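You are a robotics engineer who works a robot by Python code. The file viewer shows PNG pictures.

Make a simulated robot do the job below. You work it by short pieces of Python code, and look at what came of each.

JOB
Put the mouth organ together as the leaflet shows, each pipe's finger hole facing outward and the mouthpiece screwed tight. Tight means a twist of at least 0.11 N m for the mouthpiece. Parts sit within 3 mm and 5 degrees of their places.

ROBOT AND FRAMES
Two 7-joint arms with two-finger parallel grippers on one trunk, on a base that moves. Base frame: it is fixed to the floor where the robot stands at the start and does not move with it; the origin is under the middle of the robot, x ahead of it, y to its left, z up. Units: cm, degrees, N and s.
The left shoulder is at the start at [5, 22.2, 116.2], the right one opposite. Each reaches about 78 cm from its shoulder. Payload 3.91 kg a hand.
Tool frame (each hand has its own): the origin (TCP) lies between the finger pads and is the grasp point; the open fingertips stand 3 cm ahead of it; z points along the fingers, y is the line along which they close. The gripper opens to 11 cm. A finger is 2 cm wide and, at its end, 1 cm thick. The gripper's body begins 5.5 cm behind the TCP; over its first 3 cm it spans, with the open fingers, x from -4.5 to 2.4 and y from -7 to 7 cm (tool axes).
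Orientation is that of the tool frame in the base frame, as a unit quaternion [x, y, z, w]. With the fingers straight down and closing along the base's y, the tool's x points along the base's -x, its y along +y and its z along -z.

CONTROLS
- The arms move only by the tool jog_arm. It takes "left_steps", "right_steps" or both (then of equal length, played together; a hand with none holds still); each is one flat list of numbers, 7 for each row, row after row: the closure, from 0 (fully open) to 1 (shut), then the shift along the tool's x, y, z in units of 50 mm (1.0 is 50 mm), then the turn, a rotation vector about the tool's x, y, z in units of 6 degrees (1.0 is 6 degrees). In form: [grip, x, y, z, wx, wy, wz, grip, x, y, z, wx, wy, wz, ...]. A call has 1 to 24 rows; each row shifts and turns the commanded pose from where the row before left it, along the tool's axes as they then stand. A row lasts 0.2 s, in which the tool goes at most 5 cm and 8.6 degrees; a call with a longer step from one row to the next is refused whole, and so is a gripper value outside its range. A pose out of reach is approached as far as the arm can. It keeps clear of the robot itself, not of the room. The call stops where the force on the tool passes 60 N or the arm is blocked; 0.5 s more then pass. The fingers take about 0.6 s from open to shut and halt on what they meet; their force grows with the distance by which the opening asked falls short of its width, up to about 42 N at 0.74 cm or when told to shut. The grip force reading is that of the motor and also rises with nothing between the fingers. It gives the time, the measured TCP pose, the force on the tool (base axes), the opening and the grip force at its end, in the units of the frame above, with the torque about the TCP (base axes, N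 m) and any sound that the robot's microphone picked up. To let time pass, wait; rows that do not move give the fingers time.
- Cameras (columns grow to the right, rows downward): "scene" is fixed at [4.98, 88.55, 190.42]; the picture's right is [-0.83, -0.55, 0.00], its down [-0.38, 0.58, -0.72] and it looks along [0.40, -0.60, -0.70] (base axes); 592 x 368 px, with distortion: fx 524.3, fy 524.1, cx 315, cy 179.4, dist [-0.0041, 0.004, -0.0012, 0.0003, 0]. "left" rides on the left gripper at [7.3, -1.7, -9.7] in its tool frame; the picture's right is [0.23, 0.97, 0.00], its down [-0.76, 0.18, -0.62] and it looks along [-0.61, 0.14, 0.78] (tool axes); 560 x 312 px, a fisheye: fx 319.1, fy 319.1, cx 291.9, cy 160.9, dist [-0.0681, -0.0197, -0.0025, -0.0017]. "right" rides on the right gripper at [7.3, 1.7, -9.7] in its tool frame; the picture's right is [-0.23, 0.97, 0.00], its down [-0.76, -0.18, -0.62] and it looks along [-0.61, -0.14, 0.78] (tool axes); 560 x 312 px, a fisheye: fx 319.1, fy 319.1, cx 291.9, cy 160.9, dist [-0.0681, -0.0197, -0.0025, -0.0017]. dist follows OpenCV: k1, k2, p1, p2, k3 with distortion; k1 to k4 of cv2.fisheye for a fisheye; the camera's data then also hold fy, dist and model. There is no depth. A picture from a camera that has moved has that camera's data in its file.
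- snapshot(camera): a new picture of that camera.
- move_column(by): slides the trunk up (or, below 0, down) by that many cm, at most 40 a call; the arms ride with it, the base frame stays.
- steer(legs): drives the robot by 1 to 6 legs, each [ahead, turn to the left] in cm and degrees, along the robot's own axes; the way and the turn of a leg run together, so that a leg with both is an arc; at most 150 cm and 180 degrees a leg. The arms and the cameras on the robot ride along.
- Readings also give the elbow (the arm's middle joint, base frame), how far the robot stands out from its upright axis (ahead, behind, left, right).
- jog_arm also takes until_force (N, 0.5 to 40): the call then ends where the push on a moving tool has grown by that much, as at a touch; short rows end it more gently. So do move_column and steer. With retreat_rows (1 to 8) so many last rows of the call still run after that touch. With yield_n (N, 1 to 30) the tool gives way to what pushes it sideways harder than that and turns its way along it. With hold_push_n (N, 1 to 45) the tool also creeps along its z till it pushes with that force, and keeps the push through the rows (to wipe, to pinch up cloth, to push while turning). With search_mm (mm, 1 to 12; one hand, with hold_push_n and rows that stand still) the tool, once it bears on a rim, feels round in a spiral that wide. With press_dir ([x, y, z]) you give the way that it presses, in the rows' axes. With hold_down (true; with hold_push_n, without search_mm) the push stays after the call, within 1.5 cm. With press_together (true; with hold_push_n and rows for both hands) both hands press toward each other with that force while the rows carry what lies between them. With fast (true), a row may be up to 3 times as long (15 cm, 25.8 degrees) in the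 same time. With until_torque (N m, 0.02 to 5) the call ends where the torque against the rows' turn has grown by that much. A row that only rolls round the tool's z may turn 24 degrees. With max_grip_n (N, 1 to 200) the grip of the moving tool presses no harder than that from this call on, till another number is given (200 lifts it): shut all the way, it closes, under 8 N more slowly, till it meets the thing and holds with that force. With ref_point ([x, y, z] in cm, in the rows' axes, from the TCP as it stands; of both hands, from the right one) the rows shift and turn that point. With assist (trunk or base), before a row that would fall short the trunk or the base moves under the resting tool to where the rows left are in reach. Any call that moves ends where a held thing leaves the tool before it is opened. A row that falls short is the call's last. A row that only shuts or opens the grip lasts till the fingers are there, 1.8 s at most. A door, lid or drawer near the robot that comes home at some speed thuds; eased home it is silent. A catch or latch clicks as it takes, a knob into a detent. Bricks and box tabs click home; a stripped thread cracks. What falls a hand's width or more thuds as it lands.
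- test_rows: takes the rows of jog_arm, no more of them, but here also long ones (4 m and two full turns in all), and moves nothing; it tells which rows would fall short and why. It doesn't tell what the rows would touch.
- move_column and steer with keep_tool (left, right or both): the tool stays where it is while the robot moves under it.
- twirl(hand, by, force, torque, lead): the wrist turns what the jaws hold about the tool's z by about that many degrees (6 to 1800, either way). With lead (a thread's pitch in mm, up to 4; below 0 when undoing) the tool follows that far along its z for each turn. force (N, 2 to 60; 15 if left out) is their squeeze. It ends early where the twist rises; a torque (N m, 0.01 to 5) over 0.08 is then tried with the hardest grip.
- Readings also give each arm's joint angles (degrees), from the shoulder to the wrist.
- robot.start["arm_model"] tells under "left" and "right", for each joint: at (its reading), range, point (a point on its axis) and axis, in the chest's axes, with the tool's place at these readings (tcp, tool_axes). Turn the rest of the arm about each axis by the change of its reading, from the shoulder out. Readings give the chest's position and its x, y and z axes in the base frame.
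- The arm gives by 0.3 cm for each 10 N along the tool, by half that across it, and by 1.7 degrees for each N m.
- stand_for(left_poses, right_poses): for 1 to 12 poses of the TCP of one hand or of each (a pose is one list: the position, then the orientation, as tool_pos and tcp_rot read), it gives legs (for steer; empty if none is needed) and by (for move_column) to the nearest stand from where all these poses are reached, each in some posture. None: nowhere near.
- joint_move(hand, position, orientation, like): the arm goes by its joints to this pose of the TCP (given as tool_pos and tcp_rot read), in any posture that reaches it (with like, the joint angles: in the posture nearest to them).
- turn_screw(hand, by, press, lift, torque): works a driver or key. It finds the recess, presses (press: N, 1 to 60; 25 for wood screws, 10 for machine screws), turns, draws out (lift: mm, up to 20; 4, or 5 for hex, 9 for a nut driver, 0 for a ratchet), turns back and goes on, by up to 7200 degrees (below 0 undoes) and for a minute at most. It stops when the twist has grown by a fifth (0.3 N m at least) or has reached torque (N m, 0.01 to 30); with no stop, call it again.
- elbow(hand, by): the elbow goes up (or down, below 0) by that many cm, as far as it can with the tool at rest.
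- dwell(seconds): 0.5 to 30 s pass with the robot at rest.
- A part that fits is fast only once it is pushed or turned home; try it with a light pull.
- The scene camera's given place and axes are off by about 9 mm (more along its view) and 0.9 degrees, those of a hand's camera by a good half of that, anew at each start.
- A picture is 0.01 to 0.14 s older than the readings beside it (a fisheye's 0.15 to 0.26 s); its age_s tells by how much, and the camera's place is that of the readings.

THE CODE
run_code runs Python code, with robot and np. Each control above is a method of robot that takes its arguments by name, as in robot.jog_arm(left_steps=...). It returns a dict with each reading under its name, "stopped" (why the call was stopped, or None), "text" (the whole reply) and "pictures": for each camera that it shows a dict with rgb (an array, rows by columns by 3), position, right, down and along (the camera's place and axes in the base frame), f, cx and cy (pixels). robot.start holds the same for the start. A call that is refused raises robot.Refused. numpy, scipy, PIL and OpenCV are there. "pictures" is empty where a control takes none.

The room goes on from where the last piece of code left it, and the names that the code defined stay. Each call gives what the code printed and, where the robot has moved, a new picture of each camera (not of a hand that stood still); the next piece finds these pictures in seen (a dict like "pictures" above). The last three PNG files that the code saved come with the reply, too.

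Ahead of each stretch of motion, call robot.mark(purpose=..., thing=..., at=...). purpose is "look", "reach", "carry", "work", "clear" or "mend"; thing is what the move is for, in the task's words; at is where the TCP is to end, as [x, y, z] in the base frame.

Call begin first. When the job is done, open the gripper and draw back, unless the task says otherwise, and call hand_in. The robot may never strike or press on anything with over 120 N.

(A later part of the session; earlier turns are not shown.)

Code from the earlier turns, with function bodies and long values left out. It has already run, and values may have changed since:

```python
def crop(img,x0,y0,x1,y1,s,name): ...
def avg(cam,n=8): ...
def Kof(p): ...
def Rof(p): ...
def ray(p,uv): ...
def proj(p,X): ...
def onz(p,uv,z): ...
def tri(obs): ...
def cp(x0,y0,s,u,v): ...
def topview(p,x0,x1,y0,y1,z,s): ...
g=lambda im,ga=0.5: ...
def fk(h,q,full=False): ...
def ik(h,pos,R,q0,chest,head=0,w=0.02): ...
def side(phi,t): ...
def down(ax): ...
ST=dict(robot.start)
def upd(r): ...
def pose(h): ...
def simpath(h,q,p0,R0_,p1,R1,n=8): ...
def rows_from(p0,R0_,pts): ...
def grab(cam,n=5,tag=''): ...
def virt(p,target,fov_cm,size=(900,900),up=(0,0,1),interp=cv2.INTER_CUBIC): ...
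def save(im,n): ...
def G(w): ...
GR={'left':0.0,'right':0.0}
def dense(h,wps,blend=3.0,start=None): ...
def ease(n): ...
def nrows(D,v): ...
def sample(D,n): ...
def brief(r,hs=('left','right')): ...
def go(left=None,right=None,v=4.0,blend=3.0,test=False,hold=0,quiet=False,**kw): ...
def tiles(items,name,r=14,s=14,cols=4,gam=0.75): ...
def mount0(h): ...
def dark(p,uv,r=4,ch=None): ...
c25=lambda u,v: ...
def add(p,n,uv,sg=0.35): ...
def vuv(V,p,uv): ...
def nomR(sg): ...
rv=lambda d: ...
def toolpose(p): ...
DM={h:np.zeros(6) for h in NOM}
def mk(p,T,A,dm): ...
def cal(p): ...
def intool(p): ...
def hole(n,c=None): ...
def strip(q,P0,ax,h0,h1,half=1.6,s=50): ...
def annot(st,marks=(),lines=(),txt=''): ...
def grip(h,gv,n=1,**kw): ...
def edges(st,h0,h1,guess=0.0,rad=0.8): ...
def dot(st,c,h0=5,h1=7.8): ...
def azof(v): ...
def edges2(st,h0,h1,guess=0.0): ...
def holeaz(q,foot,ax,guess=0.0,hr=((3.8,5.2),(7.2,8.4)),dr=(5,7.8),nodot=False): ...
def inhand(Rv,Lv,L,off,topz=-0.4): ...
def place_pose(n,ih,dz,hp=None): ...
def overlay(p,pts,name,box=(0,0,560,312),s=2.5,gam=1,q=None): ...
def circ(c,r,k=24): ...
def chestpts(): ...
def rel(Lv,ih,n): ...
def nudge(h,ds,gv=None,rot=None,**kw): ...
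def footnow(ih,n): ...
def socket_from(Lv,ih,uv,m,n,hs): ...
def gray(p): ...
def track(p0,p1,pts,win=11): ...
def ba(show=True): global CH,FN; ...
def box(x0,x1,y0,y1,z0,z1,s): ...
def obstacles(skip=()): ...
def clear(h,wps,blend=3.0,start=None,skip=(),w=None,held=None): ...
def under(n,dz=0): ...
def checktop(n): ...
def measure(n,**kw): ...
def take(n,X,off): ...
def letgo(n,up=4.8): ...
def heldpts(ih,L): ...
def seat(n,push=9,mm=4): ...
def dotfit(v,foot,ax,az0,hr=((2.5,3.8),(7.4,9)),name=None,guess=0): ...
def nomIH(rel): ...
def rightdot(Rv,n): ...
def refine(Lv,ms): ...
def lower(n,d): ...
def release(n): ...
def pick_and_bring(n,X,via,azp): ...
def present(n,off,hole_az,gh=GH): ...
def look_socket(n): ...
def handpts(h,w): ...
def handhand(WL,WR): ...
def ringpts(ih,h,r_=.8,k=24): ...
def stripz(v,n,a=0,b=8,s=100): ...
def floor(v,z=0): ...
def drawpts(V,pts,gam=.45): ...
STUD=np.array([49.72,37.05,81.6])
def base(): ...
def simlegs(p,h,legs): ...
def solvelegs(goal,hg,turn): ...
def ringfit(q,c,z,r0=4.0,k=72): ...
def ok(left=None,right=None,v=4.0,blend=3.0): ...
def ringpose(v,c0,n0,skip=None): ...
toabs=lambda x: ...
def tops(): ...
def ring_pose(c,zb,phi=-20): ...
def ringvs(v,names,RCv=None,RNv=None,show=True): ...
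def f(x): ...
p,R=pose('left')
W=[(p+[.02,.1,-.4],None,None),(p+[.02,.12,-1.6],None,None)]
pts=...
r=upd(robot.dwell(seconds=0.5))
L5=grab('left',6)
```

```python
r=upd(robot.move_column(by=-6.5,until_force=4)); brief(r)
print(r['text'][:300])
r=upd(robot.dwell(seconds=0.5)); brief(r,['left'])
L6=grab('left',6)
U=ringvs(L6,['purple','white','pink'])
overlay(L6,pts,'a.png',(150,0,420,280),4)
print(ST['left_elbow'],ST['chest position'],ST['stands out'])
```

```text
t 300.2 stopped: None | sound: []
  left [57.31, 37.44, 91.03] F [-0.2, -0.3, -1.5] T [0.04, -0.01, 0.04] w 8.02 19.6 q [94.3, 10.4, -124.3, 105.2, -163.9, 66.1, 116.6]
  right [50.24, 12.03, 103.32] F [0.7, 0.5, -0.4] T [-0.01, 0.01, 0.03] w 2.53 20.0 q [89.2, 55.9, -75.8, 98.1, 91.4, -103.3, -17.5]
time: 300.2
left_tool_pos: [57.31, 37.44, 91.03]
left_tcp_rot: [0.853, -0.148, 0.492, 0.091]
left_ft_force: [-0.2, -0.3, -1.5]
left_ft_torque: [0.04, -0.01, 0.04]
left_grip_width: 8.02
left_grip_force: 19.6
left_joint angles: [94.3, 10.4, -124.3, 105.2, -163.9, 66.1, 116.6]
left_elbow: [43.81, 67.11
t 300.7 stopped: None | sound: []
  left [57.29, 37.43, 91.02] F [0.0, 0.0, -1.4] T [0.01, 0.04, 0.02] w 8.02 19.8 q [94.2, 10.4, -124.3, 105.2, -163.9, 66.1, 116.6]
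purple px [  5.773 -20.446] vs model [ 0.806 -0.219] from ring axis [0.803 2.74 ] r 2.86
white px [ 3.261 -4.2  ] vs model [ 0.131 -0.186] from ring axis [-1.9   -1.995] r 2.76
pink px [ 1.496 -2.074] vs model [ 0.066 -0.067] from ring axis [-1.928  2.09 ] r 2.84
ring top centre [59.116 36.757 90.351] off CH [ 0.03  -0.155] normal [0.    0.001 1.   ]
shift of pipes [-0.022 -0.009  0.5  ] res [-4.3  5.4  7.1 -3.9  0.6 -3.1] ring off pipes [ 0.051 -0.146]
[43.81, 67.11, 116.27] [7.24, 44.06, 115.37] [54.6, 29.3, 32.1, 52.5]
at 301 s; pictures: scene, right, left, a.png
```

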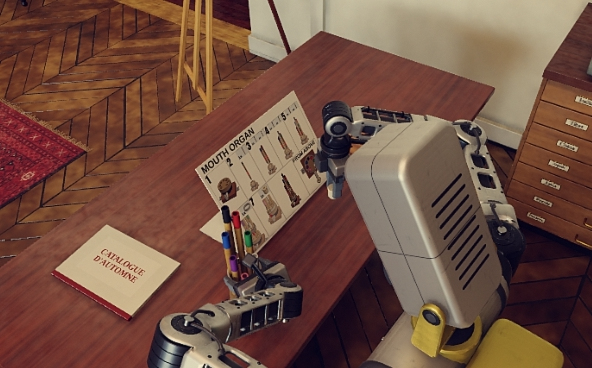

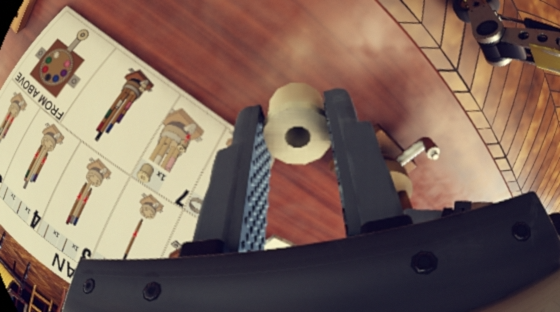

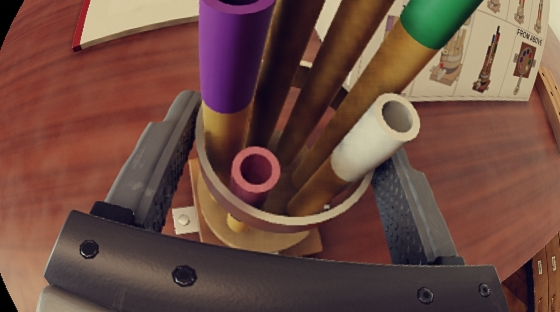

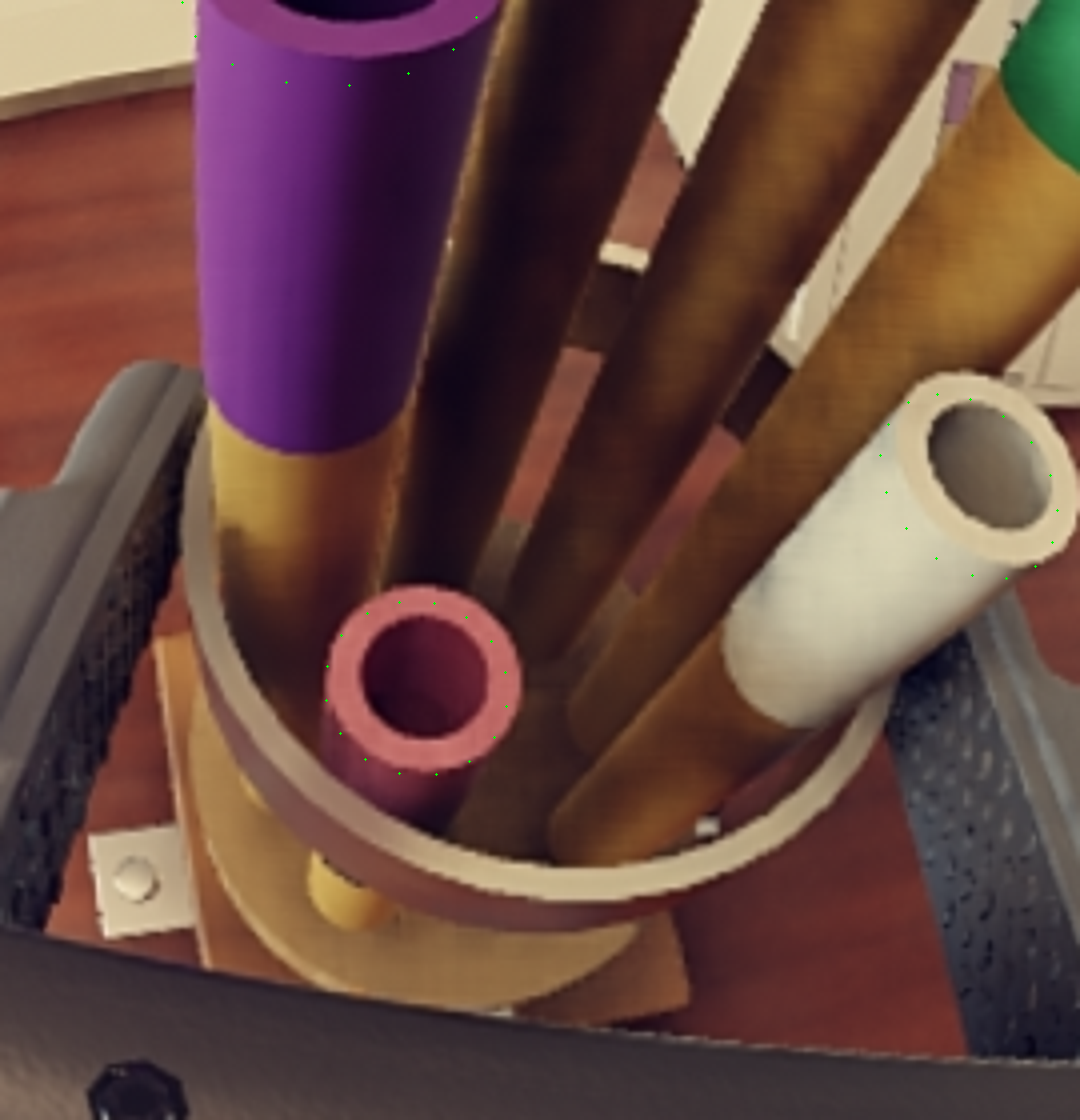

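```python
r=upd(robot.move_column(by=-6.9,until_force=3)); brief(r)
r=upd(robot.dwell(seconds=0.5)); brief(r,['left']); print(r.get('left_mean force'))
L7=grab('left',6); R7=grab('right',6); S7=grab('scene',4)
U=ringvs(L7,['pink'])
crop(L7['rgb'],0,0,560,312,2.5,'a.png')
crop(R7['rgb'],340,100,560,260,5,'b.png')
print(ST['left_elbow'],ST['chest position'],ST['stands out'])
```

```text
t 305.4 stopped: the force on the tool changed by as much as was asked; the commanded pose is now the measured one | sound: []
  left [57.16, 37.47, 84.38] F [-0.4, -1.2, -0.4] T [0.03, -0.02, -0.01] w 8.02 18.9 q [94.7, 10.3, -124.4, 105.5, -163.8, 66.4, 116.8]
  right [50.17, 12.02, 96.84] F [0.1, 0.0, -0.1] T [0.01, 0.01, 0.0] w 2.53 19.7 q [89.6, 55.9, -75.9, 97.9, 91.7, -103.5, -17.6]
t 305.9 stopped: None | sound: []
  left [57.19, 37.48, 84.4] F [-1.2, 0.8, -1.3] T [0.0, -0.01, 0.01] w 8.02 19.5 q [94.7, 10.3, -124.4, 105.4, -163.8, 66.4, 116.8]
[-0.07, 0.19, -0.18]
pink px [-2.005  1.921] vs model [-0.044  0.046] from ring axis [-1.991  2.22 ] r 2.98
ring top centre [59.069 36.739 83.757] off CH [-0.017 -0.173] normal [-0.006  0.002  1.   ]
shift of pipes [-0.017  0.033 -0.03 ] res [ 0. -0.] ring off pipes [-0.    -0.205]
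[44.0, 67.18, 109.78] [7.27, 43.97, 108.61] [54.6, 29.3, 32.1, 52.5]
at 306 s; pictures: scene, right, left, a.png, b.png
```

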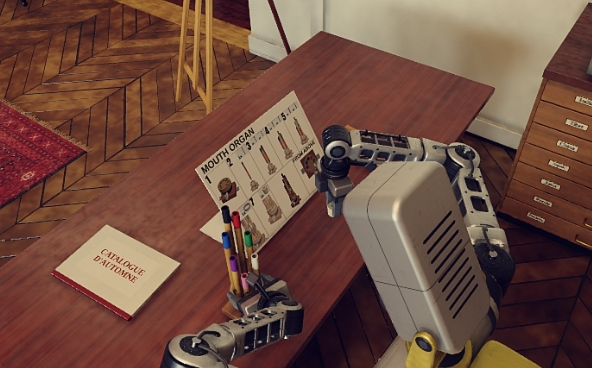

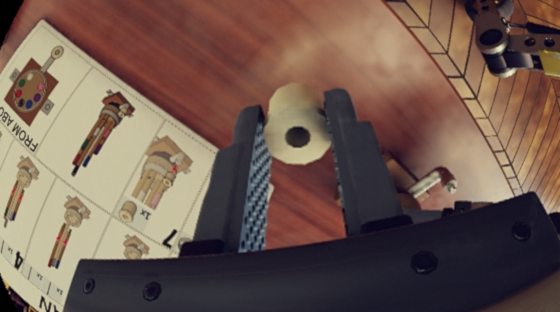

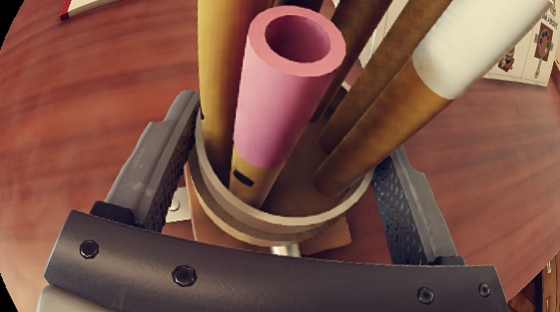

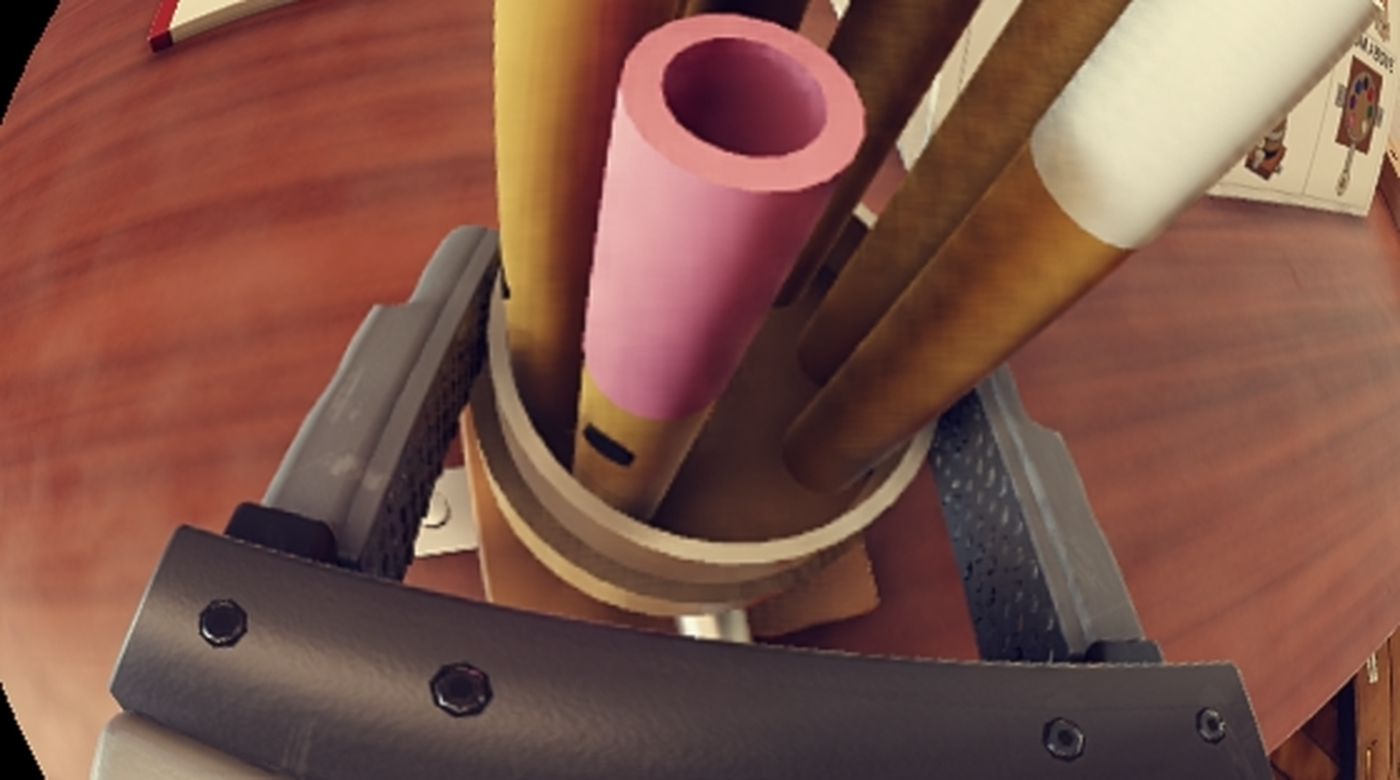

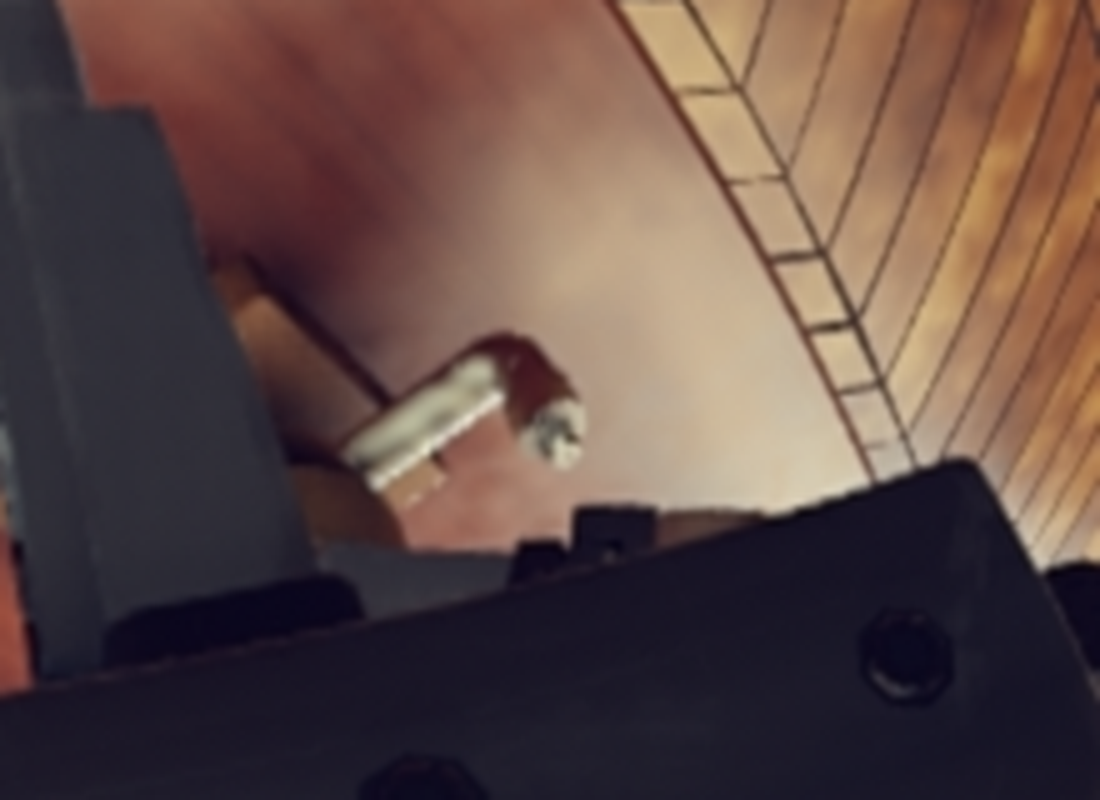

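```python
p,R=pose('left'); pr,Rr=pose('right'); print(STUD,GR)
g0=G(10.6)
for phi,t,P in [(-90,10,[49.7,57,91]),(-80,15,[46.5,56,93]),(-70,15,[43.5,56,93]),(-60,20,[41,55,95])]:
    WL=[(p-R[:,2]*7,R,g0),(p-R[:,2]*12+[0,1,0],R,g0),(np.array(P,float),side(phi,t),g0)]
    print(phi,t,end=' '); ok(WL); clear('left',WL,w=10.6,skip=('chest',))
WR=[(np.array([48.0,27,93.5]),down(190),None),(np.array([STUD[0],STUD[1],90.6]),down(180),None)]
ok(None,WR); clear('right',WR,w=2.6)
for az in [145,155,165,180,195,205,215]:
    print(az,end=' '); clear('right',[(np.array([STUD[0],STUD[1],85.1]),down(az),None)],w=3.6,start=(np.array([STUD[0],STUD[1],90.6]),down(az),GR['right']),skip=('stud',))
```

```text
[49.72 37.05 81.6 ] {'left': 1.0, 'right': 1.0}
-90 10 left hand would fall short: row 5, 6, 7, 8, 9, 10, 11, 12, 13, 14, 15 (row 5: joint 5 at its end (1 is at the shoulder); short by 0.5 cm and 2.0 degrees; another posture of the arm reaches the last pose; with assist the robot looks for a place from which the rows are in reach)
clearance [((1.61, 0.0), ('body', 'stud')), ((1.71, 0.0), ('finger', 'purple')), ((1.84, 0.0), ('finger', 'blue')), ((1.95, 0.0), ('finger', 'green')), ((2.06, 0.05), ('finger', 'white')), ((2.23, 0.0), ('body', 'pink'))]
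-80 15 left hand would fall short: row 5, 6, 7, 8, 9, 10, 11, 12, 13, 14 (row 5: joint 5 at its end (1 is at the shoulder); short by 0.3 cm and 1.0 degrees; another posture of the arm reaches the last pose; with assist the robot looks for a place from which the rows are in reach)
clearance [((1.61, 0.0), ('body', 'stud')), ((1.71, 0.0), ('finger', 'purple')), ((1.84, 0.0), ('finger', 'blue')), ((1.95, 0.0), ('finger', 'green')), ((2.06, 0.06), ('finger', 'white')), ((2.23, 0.0), ('body', 'pink'))]
-70 15 left hand would fall short: row 5, 6, 7, 8, 9, 10, 11, 12 (row 5: joint 5 at its end (1 is at the shoulder); short by 0.8 cm and 2.0 degrees; another posture of the arm reaches the last pose; with assist the robot looks for a place from which the rows are in reach)
clearance [((1.61, 0.0), ('body', 'stud')), ((1.71, 0.0), ('finger', 'purple')), ((1.84, 0.0), ('finger', 'blue')), ((1.95, 0.0), ('finger', 'green')), ((2.06, 0.07), ('finger', 'white')), ((2.23, 0.0), ('body', 'pink'))]
-60 20 left hand would fall short: row 6, 7, 8, 9, 10, 11 (row 6: joint 5 at its end (1 is at the shoulder); short by 2.4 cm and 7.0 degrees; the last pose is in reach with the trunk moved by 5.0 cm; with assist the robot looks for a place from which the rows are in reach)
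clearance [((1.61, 0.0), ('body', 'stud')), ((1.71, 0.0), ('finger', 'purple')), ((1.84, 0.0), ('finger', 'blue')), ((1.95, 0.0), ('finger', 'green')), ((2.06, 0.08), ('finger', 'white')), ((2.23, 0.0), ('body', 'pink'))]
every row is in reach
clearance [((2.06, 1.0), ('body', 'white')), ((4.02, 1.0), ('body', 'green')), ((4.08, 1.0), ('body', 'purple')), ((4.2, 1.0), ('body', 'pink')), ((5.54, 1.0), ('finger', 'white')), ((5.58, 1.0), ('finger', 'pink'))]
145 Traceback (most recent call last):
  File "code111", line 9, in <module>
    print(az,end=' '); clear('right',[(np.array([STUD[0],STUD[1],85.1]),down(az),None)],w=3.6,start=(np.array([STUD[0],STUD[1],90.6]),down(az),GR['right']),skip=('stud',))
                       ~~~~~^^^^^^^^^^^^^^^^^^^^^^^^^^^^^^^^^^^^^^^^^^^^^^^^^^^^^^^^^^^^^^^^^^^^^^^^^^^^^^^^^^^^^^^^^^^^^^^^^^^^^^^^^^^^^^^^^^^^^^^^^^^^^^^^^^^^^^^^^^^^^^^
  File "code37", line 61, in clear
    D=dense(h,wps,blend,start); best={}
  File "code11", line 13, in dense
    p,R=start if start is not None else pose(h); g=GR[h]
    ^^^
ValueError: too many values to unpack (expected 2)
at 306 s; pictures: scene
```

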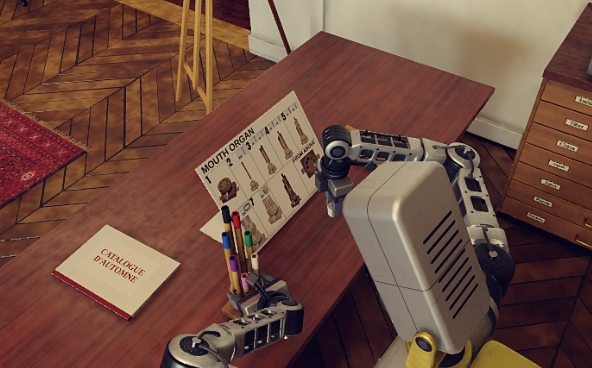

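```python
for az in [135,145,155,165,180,195,205,215,225]:
    print(az,end=' '); clear('right',[(np.array([STUD[0],STUD[1],85.1]),down(az),None)],w=3.6,start=(np.array([STUD[0],STUD[1],90.6]),down(az)),skip=('stud',))
for d in [6,8,10,12]:
    for up in [0,3,6]:
        print(d,up,end=' '); ok([(p-R[:,2]*d+[0,0,up],R,g0)],v=1.5)
import io,contextlib
def okq(*a,**k):
    s=io.StringIO()
    with contextlib.redirect_stdout(s): o=ok(*a,**k)
    return o,s.getvalue()[:110].strip()
for phi,t,P in [(-90,20,[49.7,56,97]),(-90,30,[49.7,55,100]),(-75,30,[45,55,100]),(-60,35,[41,54,102]),(-45,40,[42,56,102]),(-30,45,[46,58,102]),(-20,45,[48,60,100])]:
    WL=[(p-R[:,2]*7+[0,0,2],R,g0),(p-R[:,2]*10+[0,1,6],R,g0),(np.array(P,float),side(phi,t),g0)]
    print(phi,t,okq(WL))
```

```text
135 clearance [((-0.71, 0.93), ('body', 'pink')), ((0.53, 0.0), ('body', 'purple')), ((1.38, 0.98), ('body', 'white')), ((2.23, 0.98), ('finger', 'chest')), ((2.28, 0.98), ('body', 'blue')), ((3.37, 0.98), ('body', 'green'))]
145 clearance [((-0.32, 0.98), ('body', 'pink')), ((0.89, 0.98), ('body', 'purple')), ((1.92, 0.0), ('body', 'white')), ((2.59, 0.98), ('finger', 'chest')), ((3.03, 0.0), ('body', 'blue')), ((3.85, 0.0), ('finger', 'pink'))]
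155 clearance [((0.64, 0.98), ('body', 'pink')), ((2.07, 0.98), ('body', 'purple')), ((2.24, 0.36), ('body', 'white')), ((2.96, 0.98), ('finger', 'chest')), ((4.21, 0.0), ('body', 'blue')), ((4.31, 0.0), ('finger', 'pink'))]
165 clearance [((1.35, 0.98), ('body', 'pink')), ((2.34, 0.36), ('body', 'white')), ((3.06, 0.0), ('body', 'purple')), ((3.48, 0.43), ('finger', 'chest')), ((4.46, 0.0), ('body', 'green')), ((4.86, 0.98), ('finger', 'pink'))]
180 clearance [((2.05, 0.43), ('body', 'white')), ((2.09, 0.98), ('body', 'pink')), ((3.93, 0.98), ('finger', 'chest')), ((4.02, 0.0), ('body', 'green')), ((4.08, 0.98), ('body', 'purple')), ((5.54, 0.0), ('finger', 'white'))]
195 clearance [((1.26, 0.98), ('body', 'white')), ((2.31, 0.93), ('body', 'pink')), ((2.94, 0.0), ('body', 'green')), ((3.41, 0.43), ('finger', 'chest')), ((4.44, 0.0), ('body', 'purple')), ((4.78, 0.0), ('finger', 'white'))]
205 clearance [((0.47, 0.14), ('body', 'white')), ((1.9, 0.0), ('body', 'green')), ((2.19, 0.98), ('body', 'pink')), ((2.9, 0.98), ('finger', 'chest')), ((4.05, 0.98), ('body', 'red')), ((4.25, 0.98), ('finger', 'white'))]
215 clearance [((-0.47, 0.98), ('body', 'white')), ((0.75, 0.98), ('body', 'green')), ((1.83, 0.43), ('body', 'pink')), ((2.52, 0.98), ('finger', 'chest')), ((2.89, 0.98), ('body', 'red')), ((3.8, 0.0), ('finger', 'white'))]
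225 clearance [((-0.62, 0.36), ('body', 'white')), ((0.67, 0.98), ('body', 'green')), ((1.24, 0.98), ('body', 'pink')), ((2.17, 0.64), ('finger', 'chest')), ((2.25, 0.98), ('body', 'red')), ((3.21, 0.98), ('body', 'purple'))]
6 0 every row is in reach
6 3 every row is in reach
6 6 every row is in reach
8 0 every row is in reach
8 3 every row is in reach
8 6 every row is in reach
10 0 every row is in reach
10 3 every row is in reach
10 6 every row is in reach
12 0 every row is in reach
12 3 every row is in reach
12 6 every row is in reach
-90 20 (False, 'left hand would fall short: row 13, 14, 15 (row 13: joint 3, 5 at its end (1 is at the shoulder); short by 1.0')
-90 30 (True, 'every row is in reach')
-75 30 (True, 'every row is in reach')
-60 35 (False, 'left hand would fall short: row 7, 8, 9, 10, 11 (row 7: joint 4 at its end (1 is at the shoulder); short by 1.')
-45 40 (False, 'left hand would fall short: row 7, 8, 9, 10 (row 7: joint 4 at its end (1 is at the shoulder); short by 3.0 cm')
-30 45 (False, 'left hand would fall short: row 8, 9, 10 (row 8: joint 4 at its end (1 is at the shoulder); short by 3.6 cm an')
-20 45 (True, 'every row is in reach')
at 306 s; pictures: scene
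```

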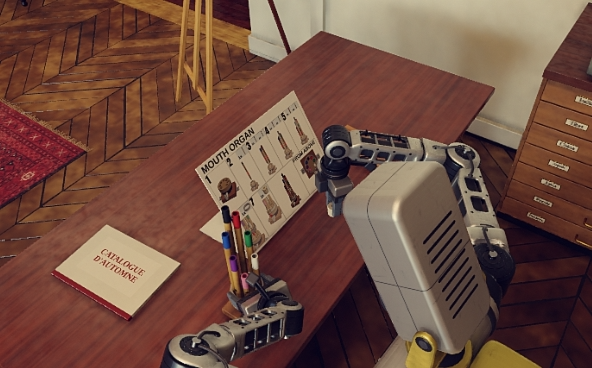

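```python
def viewat(P,Rm,X):
    q=mk(L7,np.array(P,float),Rm,DM['left']); d=np.array(X)-q['position']
    return proj(q,X).round(0), round(np.degrees(np.arctan2(-d[2],np.hypot(d[0],d[1])))), round(np.linalg.norm(d)), round(np.degrees(np.arctan2(d[1],d[0])))
for phi,t,P in [(-90,20,[49.7,56,94]),(-100,20,[53,56,93]),(-110,20,[56,55,93]),(-90,20,[49.7,60,97]),(-90,15,[49.7,60,97]),(-80,20,[47,60,97]),(-80,20,[50,58,95]),(-70,20,[48,58,95]),(-60,20,[48,58,95]),(-60,20,[50,56,92]),(-70,20,[50,56,92]),(-50,20,[50,56,92])]:
    for up in [4,7]:
        WL=[(p-R[:,2]*6+[0,0,up*.4],R,g0),(p-R[:,2]*9+[0,1,up],R,g0),(np.array(P,float),side(phi,t),g0)]
        print(phi,t,P,up,viewat(P,side(phi,t),STUD),okq(WL))
```

```text
-90 20 [49.7, 56, 94] 4 (array([277.,  71.]), 42, 34, -94) (False, 'left hand would fall short: row 6, 7, 13 (row 6: joint 5 at its end (1 is at the shoulder); short by 0.9 cm an')
-90 20 [49.7, 56, 94] 7 (array([277.,  71.]), 42, 34, -94) (False, 'left hand would fall short: row 14, 15 (row 14: joint 3, 5 at its end (1 is at the shoulder); short by 1.1 cm')
-100 20 [53, 56, 93] 4 (array([279.,  63.]), 40, 33, -104) (False, 'left hand would fall short: row 6 (row 6: joint 5 at its end (1 is at the shoulder); short by 0.9 cm and 5.0 d')
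-100 20 [53, 56, 93] 7 (array([279.,  63.]), 40, 33, -104) (True, 'every row is in reach')
-110 20 [56, 55, 93] 4 (array([277.,  64.]), 41, 33, -113) (True, 'every row is in reach')
-110 20 [56, 55, 93] 7 (array([277.,  64.]), 41, 33, -113) (True, 'every row is in reach')
-90 20 [49.7, 60, 97] 4 (array([276.,  67.]), 41, 39, -93) (False, "left hand would fall short: row 11 (row 11: the arm can't take that pose from this posture; short by 1.6 cm an")
-90 20 [49.7, 60, 97] 7 (array([276.,  67.]), 41, 39, -93) (False, 'left hand would fall short: row 12, 13, 14, 15 (row 12: joint 3, 5 at its end (1 is at the shoulder); short by')
-90 15 [49.7, 60, 97] 4 (array([272.,  86.]), 40, 39, -93) (False, 'left hand would fall short: row 6, 7, 13 (row 6: joint 5 at its end (1 is at the shoulder); short by 1.3 cm an')
-90 15 [49.7, 60, 97] 7 (array([272.,  86.]), 40, 39, -93) (False, 'left hand would fall short: row 13, 14, 15, 16 (row 13: joint 3, 5 at its end (1 is at the shoulder); short by')
-80 20 [47, 60, 97] 4 (array([287.,  69.]), 41, 39, -86) (False, 'left hand would fall short: row 6 (row 6: joint 5 at its end (1 is at the shoulder); short by 2.1 cm and 6.0 d')
-80 20 [47, 60, 97] 7 (array([287.,  69.]), 41, 39, -86) (False, 'left hand would fall short: row 11 (row 11: joint 3 at its end (1 is at the shoulder); short by 1.0 cm and 3.0')
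-80 20 [50, 58, 95] 4 (array([311.,  76.]), 41, 36, -92) (False, 'left hand would fall short: row 6, 7 (row 6: joint 5 at its end (1 is at the shoulder); short by 1.9 cm and 7.')
-80 20 [50, 58, 95] 7 (array([311.,  76.]), 41, 36, -92) (False, 'left hand would fall short: row 12, 13, 14 (row 12: joint 3, 5 at its end (1 is at the shoulder); short by 0.7')
-70 20 [48, 58, 95] 4 (array([325.,  81.]), 41, 36, -85) (False, 'left hand would fall short: row 6, 7, 8, 9 (row 6: joint 5 at its end (1 is at the shoulder); short by 2.1 cm')
-70 20 [48, 58, 95] 7 (array([325.,  81.]), 41, 36, -85) (False, 'left hand would fall short: row 12, 13 (row 12: joint 3, 5 at its end (1 is at the shoulder); short by 1.7 cm')
-60 20 [48, 58, 95] 4 (array([354.,  95.]), 41, 36, -83) (False, 'left hand would fall short: row 6, 7, 8, 9, 10, 11 (row 6: joint 5 at its end (1 is at the shoulder); short by')
-60 20 [48, 58, 95] 7 (array([354.,  95.]), 41, 36, -83) (False, "left hand would fall short: row 11 (row 11: the arm can't take that pose from this posture; short by 0.9 cm an")
-60 20 [50, 56, 92] 4 (array([373.,  97.]), 39, 33, -87) (False, 'left hand would fall short: row 6, 7, 8, 9, 10, 11 (row 6: joint 5 at its end (1 is at the shoulder); short by')
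-60 20 [50, 56, 92] 7 (array([373.,  97.]), 39, 33, -87) (True, 'every row is in reach')
-70 20 [50, 56, 92] 4 (array([345.,  80.]), 39, 33, -90) (False, 'left hand would fall short: row 6, 7, 8, 9, 10, 11, 12 (row 6: joint 5 at its end (1 is at the shoulder); shor')
-70 20 [50, 56, 92] 7 (array([345.,  80.]), 39, 33, -90) (True, 'every row is in reach')
-50 20 [50, 56, 92] 4 (array([398., 117.]), 40, 32, -85) (False, 'left hand would fall short: row 5, 6, 7, 8, 9 (row 5: joint 5 at its end (1 is at the shoulder); short by 1.2')
-50 20 [50, 56, 92] 7 (array([398., 117.]), 40, 32, -85) (False, 'left hand would fall short: row 6, 7 (row 6: joint 5 at its end (1 is at the shoulder); short by 0.3 cm and 1.')
at 306 s; pictures: scene
```

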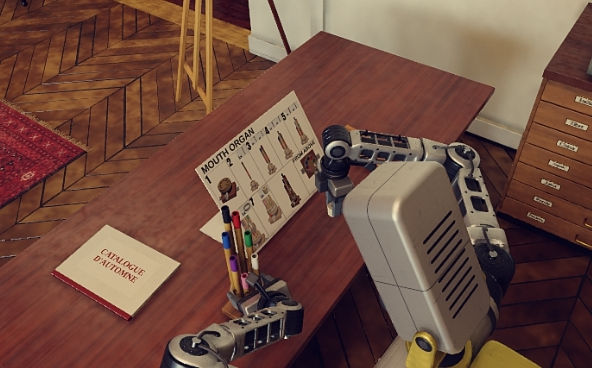

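```python
for phi,t,P in [(-110,10,[56,56,88]),(-110,12,[55,56,90]),(-105,12,[54,56,89]),(-105,15,[53,56,90])]:
    for up in [5,7]:
        WL=[(p-R[:,2]*6+[0,0,up*.4],R,g0),(p-R[:,2]*9+[0,1,up],R,g0),(np.array(P,float),side(phi,t),g0)]
        print(phi,t,P,up,viewat(P,side(phi,t),STUD),okq(WL))
    clear('left',WL,w=10.6,skip=('chest',))
    print(handhand(WL,WR))
```

```text
-110 10 [56, 56, 88] 5 (array([276.,  54.]), 29, 32, -112) (False, 'left hand would fall short: row 6, 7, 8 (row 6: joint 5 at its end (1 is at the shoulder); short by 0.7 cm and')
-110 10 [56, 56, 88] 7 (array([276.,  54.]), 29, 32, -112) (True, 'every row is in reach')
clearance [((1.61, 0.0), ('body', 'stud')), ((1.71, 0.0), ('finger', 'purple')), ((1.84, 0.0), ('finger', 'blue')), ((1.95, 0.0), ('finger', 'green')), ((2.06, 0.06), ('finger', 'white')), ((2.23, 0.0), ('body', 'pink'))]
[(np.float64(10.64), ('finger', 'body')), (np.float64(11.38), ('body', 'body')), (np.float64(14.64), ('finger', 'finger')), (np.float64(16.55), ('cam', 'body'))]
10.64
-110 12 [55, 56, 90] 5 (array([264.,  64.]), 33, 32, -110) (False, 'left hand would fall short: row 6 (row 6: joint 5 at its end (1 is at the shoulder); short by 0.5 cm and 3.0 d')
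-110 12 [55, 56, 90] 7 (array([264.,  64.]), 33, 32, -110) (True, 'every row is in reach')
clearance [((1.61, 0.0), ('body', 'stud')), ((1.71, 0.0), ('finger', 'purple')), ((1.84, 0.0), ('finger', 'blue')), ((1.95, 0.0), ('finger', 'green')), ((2.06, 0.06), ('finger', 'white')), ((2.23, 0.0), ('body', 'pink'))]
[(np.float64(10.19), ('finger', 'body')), (np.float64(11.34), ('body', 'body')), (np.float64(14.39), ('finger', 'finger')), (np.float64(16.51), ('cam', 'body'))]
10.19
-105 12 [54, 56, 89] 5 (array([273.,  58.]), 32, 32, -107) (False, 'left hand would fall short: row 6, 7, 8 (row 6: joint 5 at its end (1 is at the shoulder); short by 0.8 cm and')
-105 12 [54, 56, 89] 7 (array([273.,  58.]), 32, 32, -107) (True, 'every row is in reach')
clearance [((1.61, 0.0), ('body', 'stud')), ((1.71, 0.0), ('finger', 'purple')), ((1.84, 0.0), ('finger', 'blue')), ((1.95, 0.0), ('finger', 'green')), ((2.06, 0.06), ('finger', 'white')), ((2.23, 0.0), ('body', 'pink'))]
[(np.float64(10.37), ('finger', 'body')), (np.float64(11.17), ('body', 'body')), (np.float64(14.39), ('finger', 'finger')), (np.float64(16.34), ('cam', 'body'))]
10.37
-105 15 [53, 56, 90] 5 (array([264.,  55.]), 35, 32, -105) (False, 'left hand would fall short: row 6 (row 6: joint 5 at its end (1 is at the shoulder); short by 0.5 cm and 3.0 d')
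-105 15 [53, 56, 90] 7 (array([264.,  55.]), 35, 32, -105) (True, 'every row is in reach')
clearance [((1.61, 0.0), ('body', 'stud')), ((1.71, 0.0), ('finger', 'purple')), ((1.84, 0.0), ('finger', 'blue')), ((1.95, 0.0), ('finger', 'green')), ((2.06, 0.06), ('finger', 'white')), ((2.23, 0.0), ('body', 'pink'))]
[(np.float64(9.91), ('finger', 'body')), (np.float64(11.14), ('body', 'body')), (np.float64(13.84), ('finger', 'finger')), (np.float64(16.15), ('finger', 'cam'))]
9.91
at 306 s; pictures: scene
```

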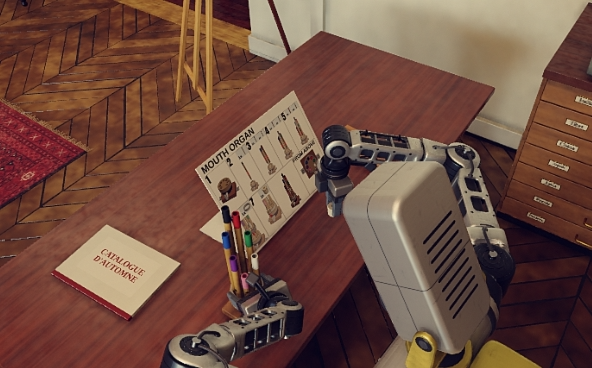

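```python
WL=[(p-R[:,2]*6+[0,0,2.8],R,g0),(p-R[:,2]*9+[0,1,7],R,g0),(np.array([55,56,90.]),side(-110,12),g0)]
robot.mark(purpose='clear',thing='ring',at=[55,56,90])
r=grip('left',g0)
if ST['left_grip_width']>10 and ok(WL):
    r=go(WL,v=3.5,hold=1)
    L8=grab('left',6); S8=grab('scene',4)
    crop(L8['rgb'],0,0,560,312,2.5,'a.png')
    crop(S8['rgb'],170,190,330,350,6,'b.png')
```

```text
t 306.5 stopped: None | sound: []
  left [57.2, 37.48, 84.42] F [0.2, 0.3, -0.4] T [-0.01, 0.02, 0.01] w 10.63 0.0 q [94.7, 10.3, -124.4, 105.4, -163.8, 66.4, 116.8]
  right [50.17, 12.02, 96.84] F [0.5, -0.3, -0.8] T [0.0, -0.02, -0.02] w 2.53 19.9 q [89.6, 55.9, -75.9, 97.9, 91.7, -103.4, -17.6]
every row is in reach
t 311.2 stopped: None | sound: []
  left [55.04, 55.94, 90.03] F [1.0, -0.1, -0.2] T [0.04, 0.01, 0.0] w 10.63 0.0 q [98.2, 39.8, -137.7, 70.9, -163.0, -78.5, 54.6]
   err left [ 0.04 -0.06  0.03] [0.182 0.016 0.259]
at 311 s; pictures: scene, left, a.png, b.png
```

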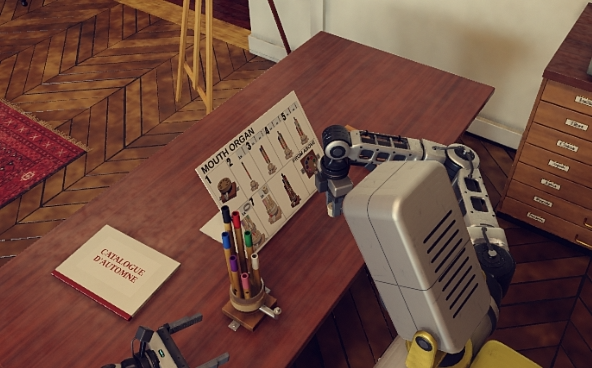

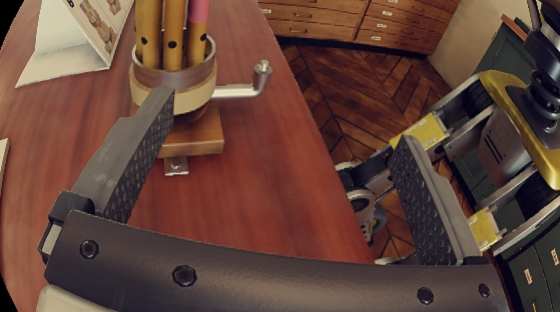

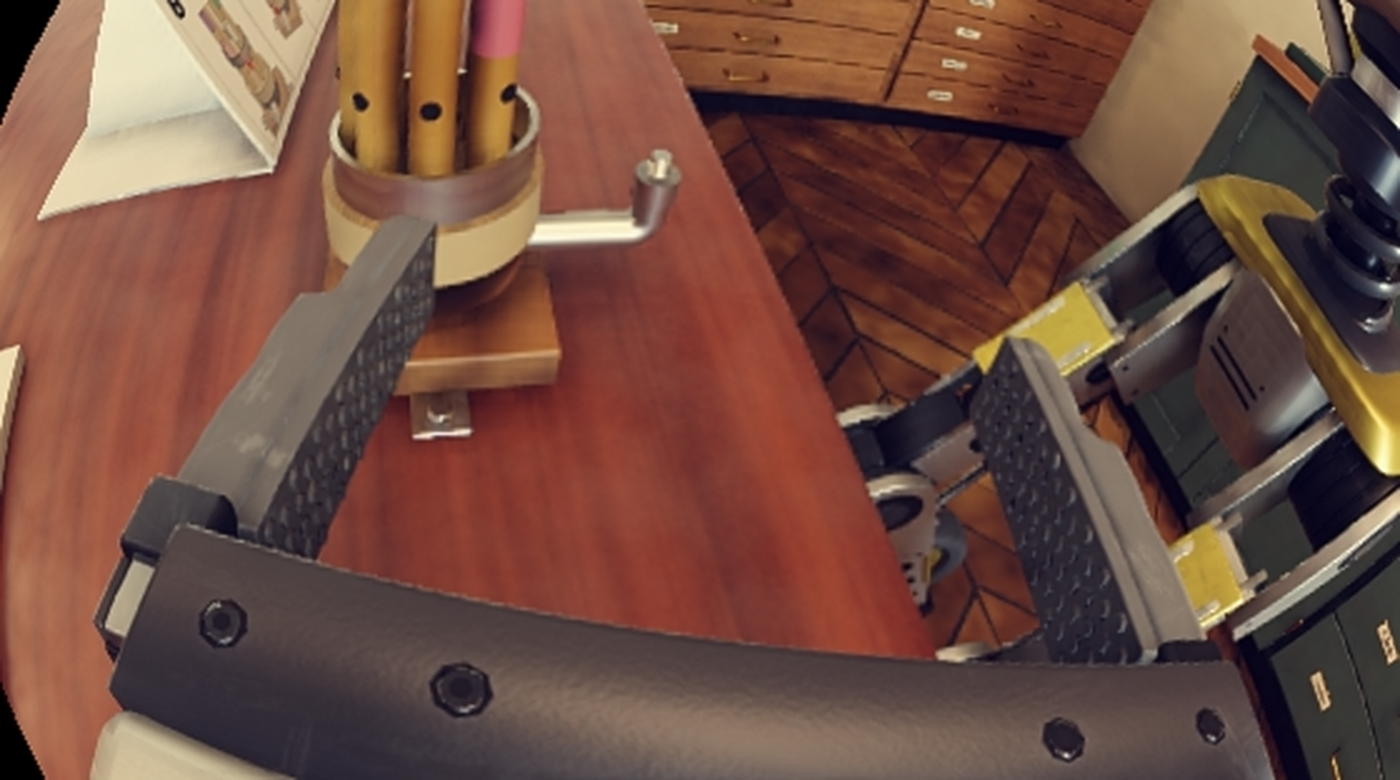

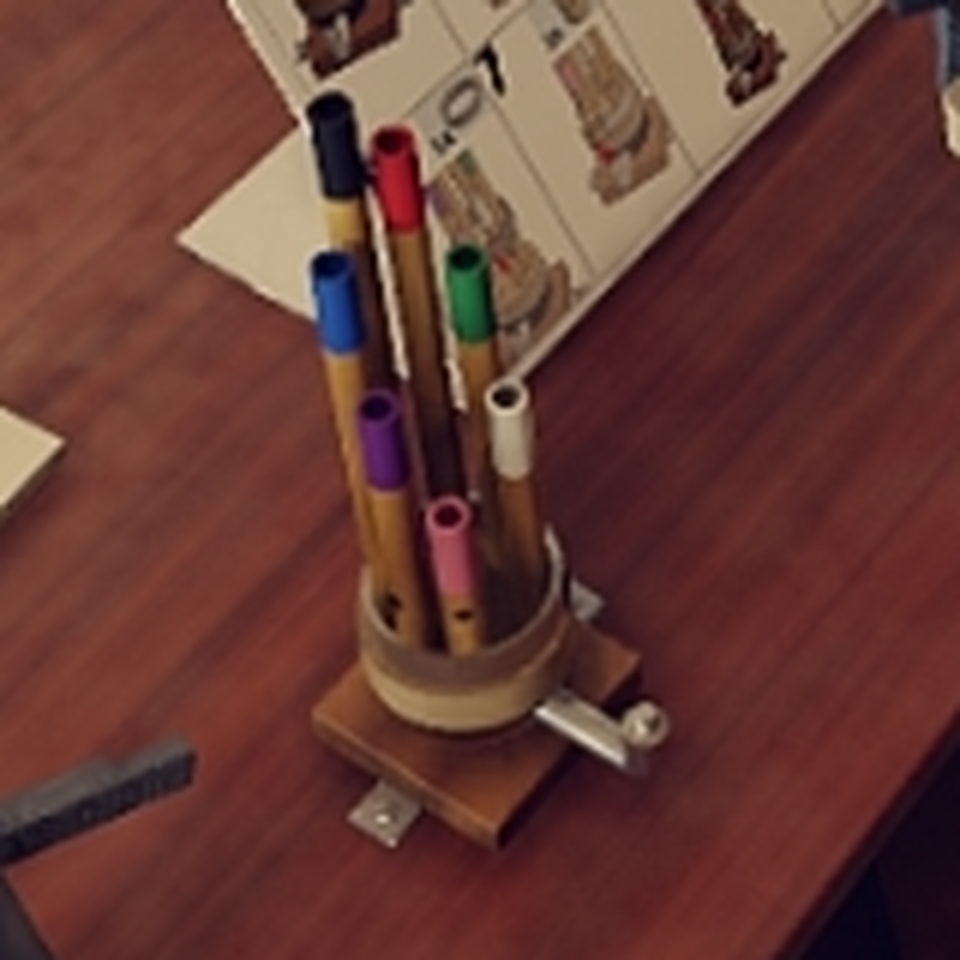

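```python
robot.mark(purpose='carry',thing='mouthpiece',at=[49.7,37.05,85.9])
WR=[(np.array([48.0,27,93.5]),down(190),None),(np.array([STUD[0],STUD[1],90.6]),down(180),None)]
if ok(None,WR):
    r=go(None,WR,v=3.0,hold=1)
    L9=grab('left',6); R9=grab('right',6)
    crop(L9['rgb'],200,0,330,110,8,'a.png')
    crop(R9['rgb'],220,30,380,190,6,'b.png')
    print(proj(cal(R9),STUD),proj(cal(L9),STUD))
```

```text
every row is in reach
t 314.4 stopped: None | sound: []
  right [49.75, 37.01, 90.52] F [-0.5, 1.2, -0.5] T [-0.02, 0.03, 0.0] w 2.53 19.5 q [84.4, 20.2, -81.5, 95.8, 85.2, -96.9, 70.3]
   err right [ 0.03 -0.04 -0.08] [-0.    -0.115 -0.115]
[295.498  66.466] [266.209  64.689]
at 314 s; pictures: scene, right, a.png, b.png
```

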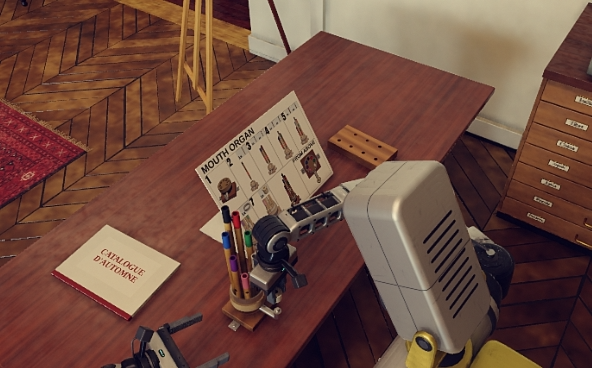

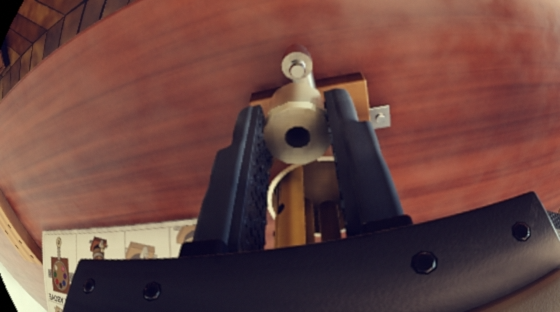

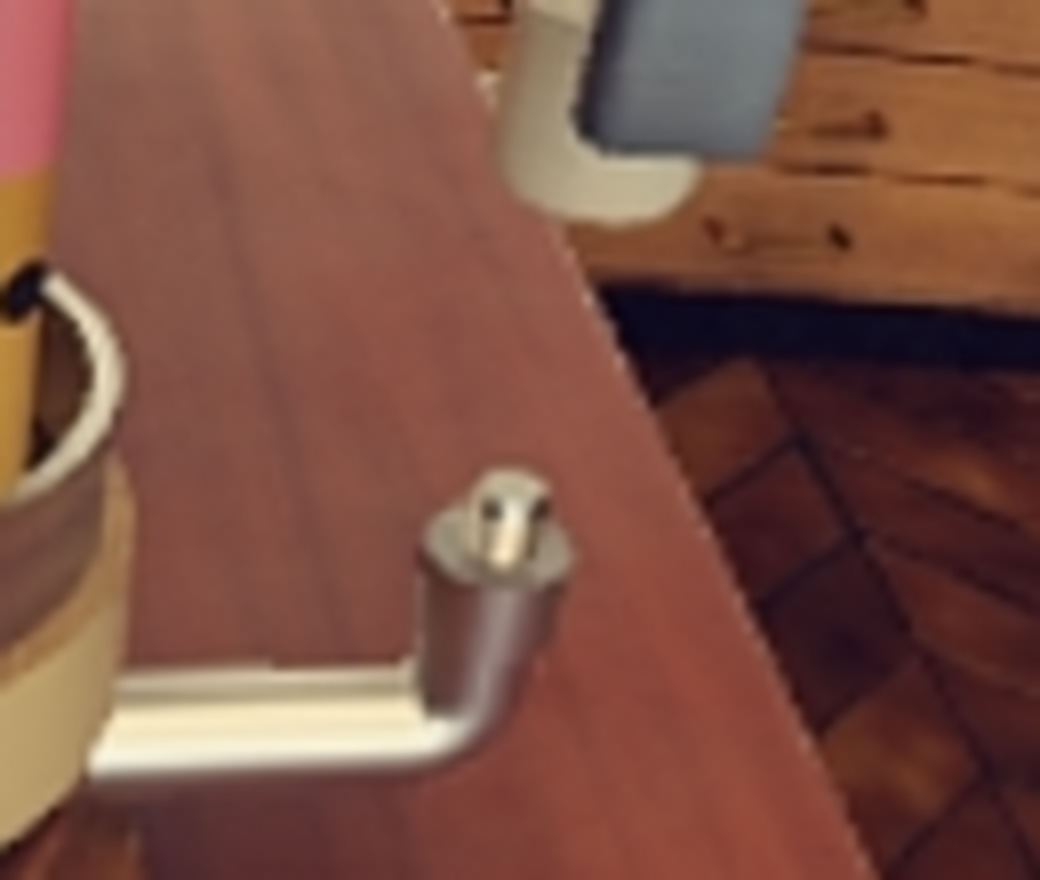

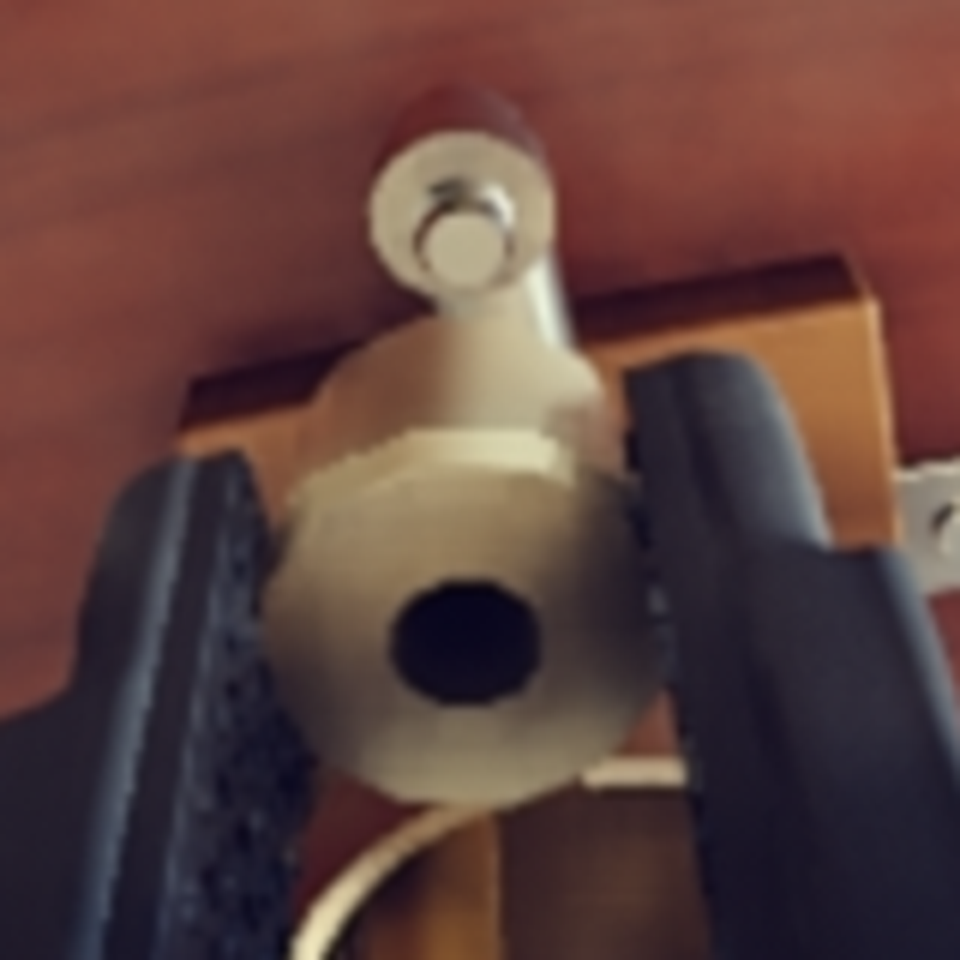

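```python
qL,qR=cal(L9),cal(R9)
st_top=tri([(qL,(263.4,60.7)),(qR,(296.8,71.0))]); sh=tri([(qL,(261.6,67.6)),(qR,(296.5,65.2))]); print(st_top,sh)
T,A=toolpose(R9); print(T,A)
uv=dark(R9,(297.1,136.3),16); print(uv, onz(intool(R9),uv,1.5), onz(qR,uv,T[2]-1.5))
for z in [81.2,81.6,82]: print(z,onz(qR,(296.8,71.0),z))
P0=np.array([49.95,37.05,80.0])
a=annot(strip(qL,P0,[0,0,1],-3,10,half=2.6,s=70),lines=(-1.25,-1,0,1,1.25),txt='left')
b=annot(strip(qR,P0,[0,0,1],-3,10,half=2.6,s=70),lines=(-1.25,-1,0,1,1.25),txt='right')
save(np.hstack([a,b]),'a.png')
save(np.hstack([stripz(L8,n,0,7,s=90) for n in ['black','blue','purple','pink']]+[stripz(R9,'white',0,7,s=90)]),'b.png')
```

```text
(array([49.983, 37.023, 81.997]), [array([1. , 0.7]), array([-0.7,  1.9])]) (array([49.978, 37.011, 81.098]), [array([1.2, 0.8]), array([-0.8,  2.2])])
[49.762 36.988 90.554] [[-1.     0.002  0.003]
 [ 0.002  1.     0.001]
 [-0.003  0.001 -1.   ]]
[297.925 136.814] [-0.059  0.03   1.5  ] [49.824 37.02  89.054]
81.2 [50.191 37.03  81.2  ]
81.6 [50.032 37.059 81.6  ]
82 [49.872 37.088 82.   ]
at 314 s; pictures: a.png, b.png
```

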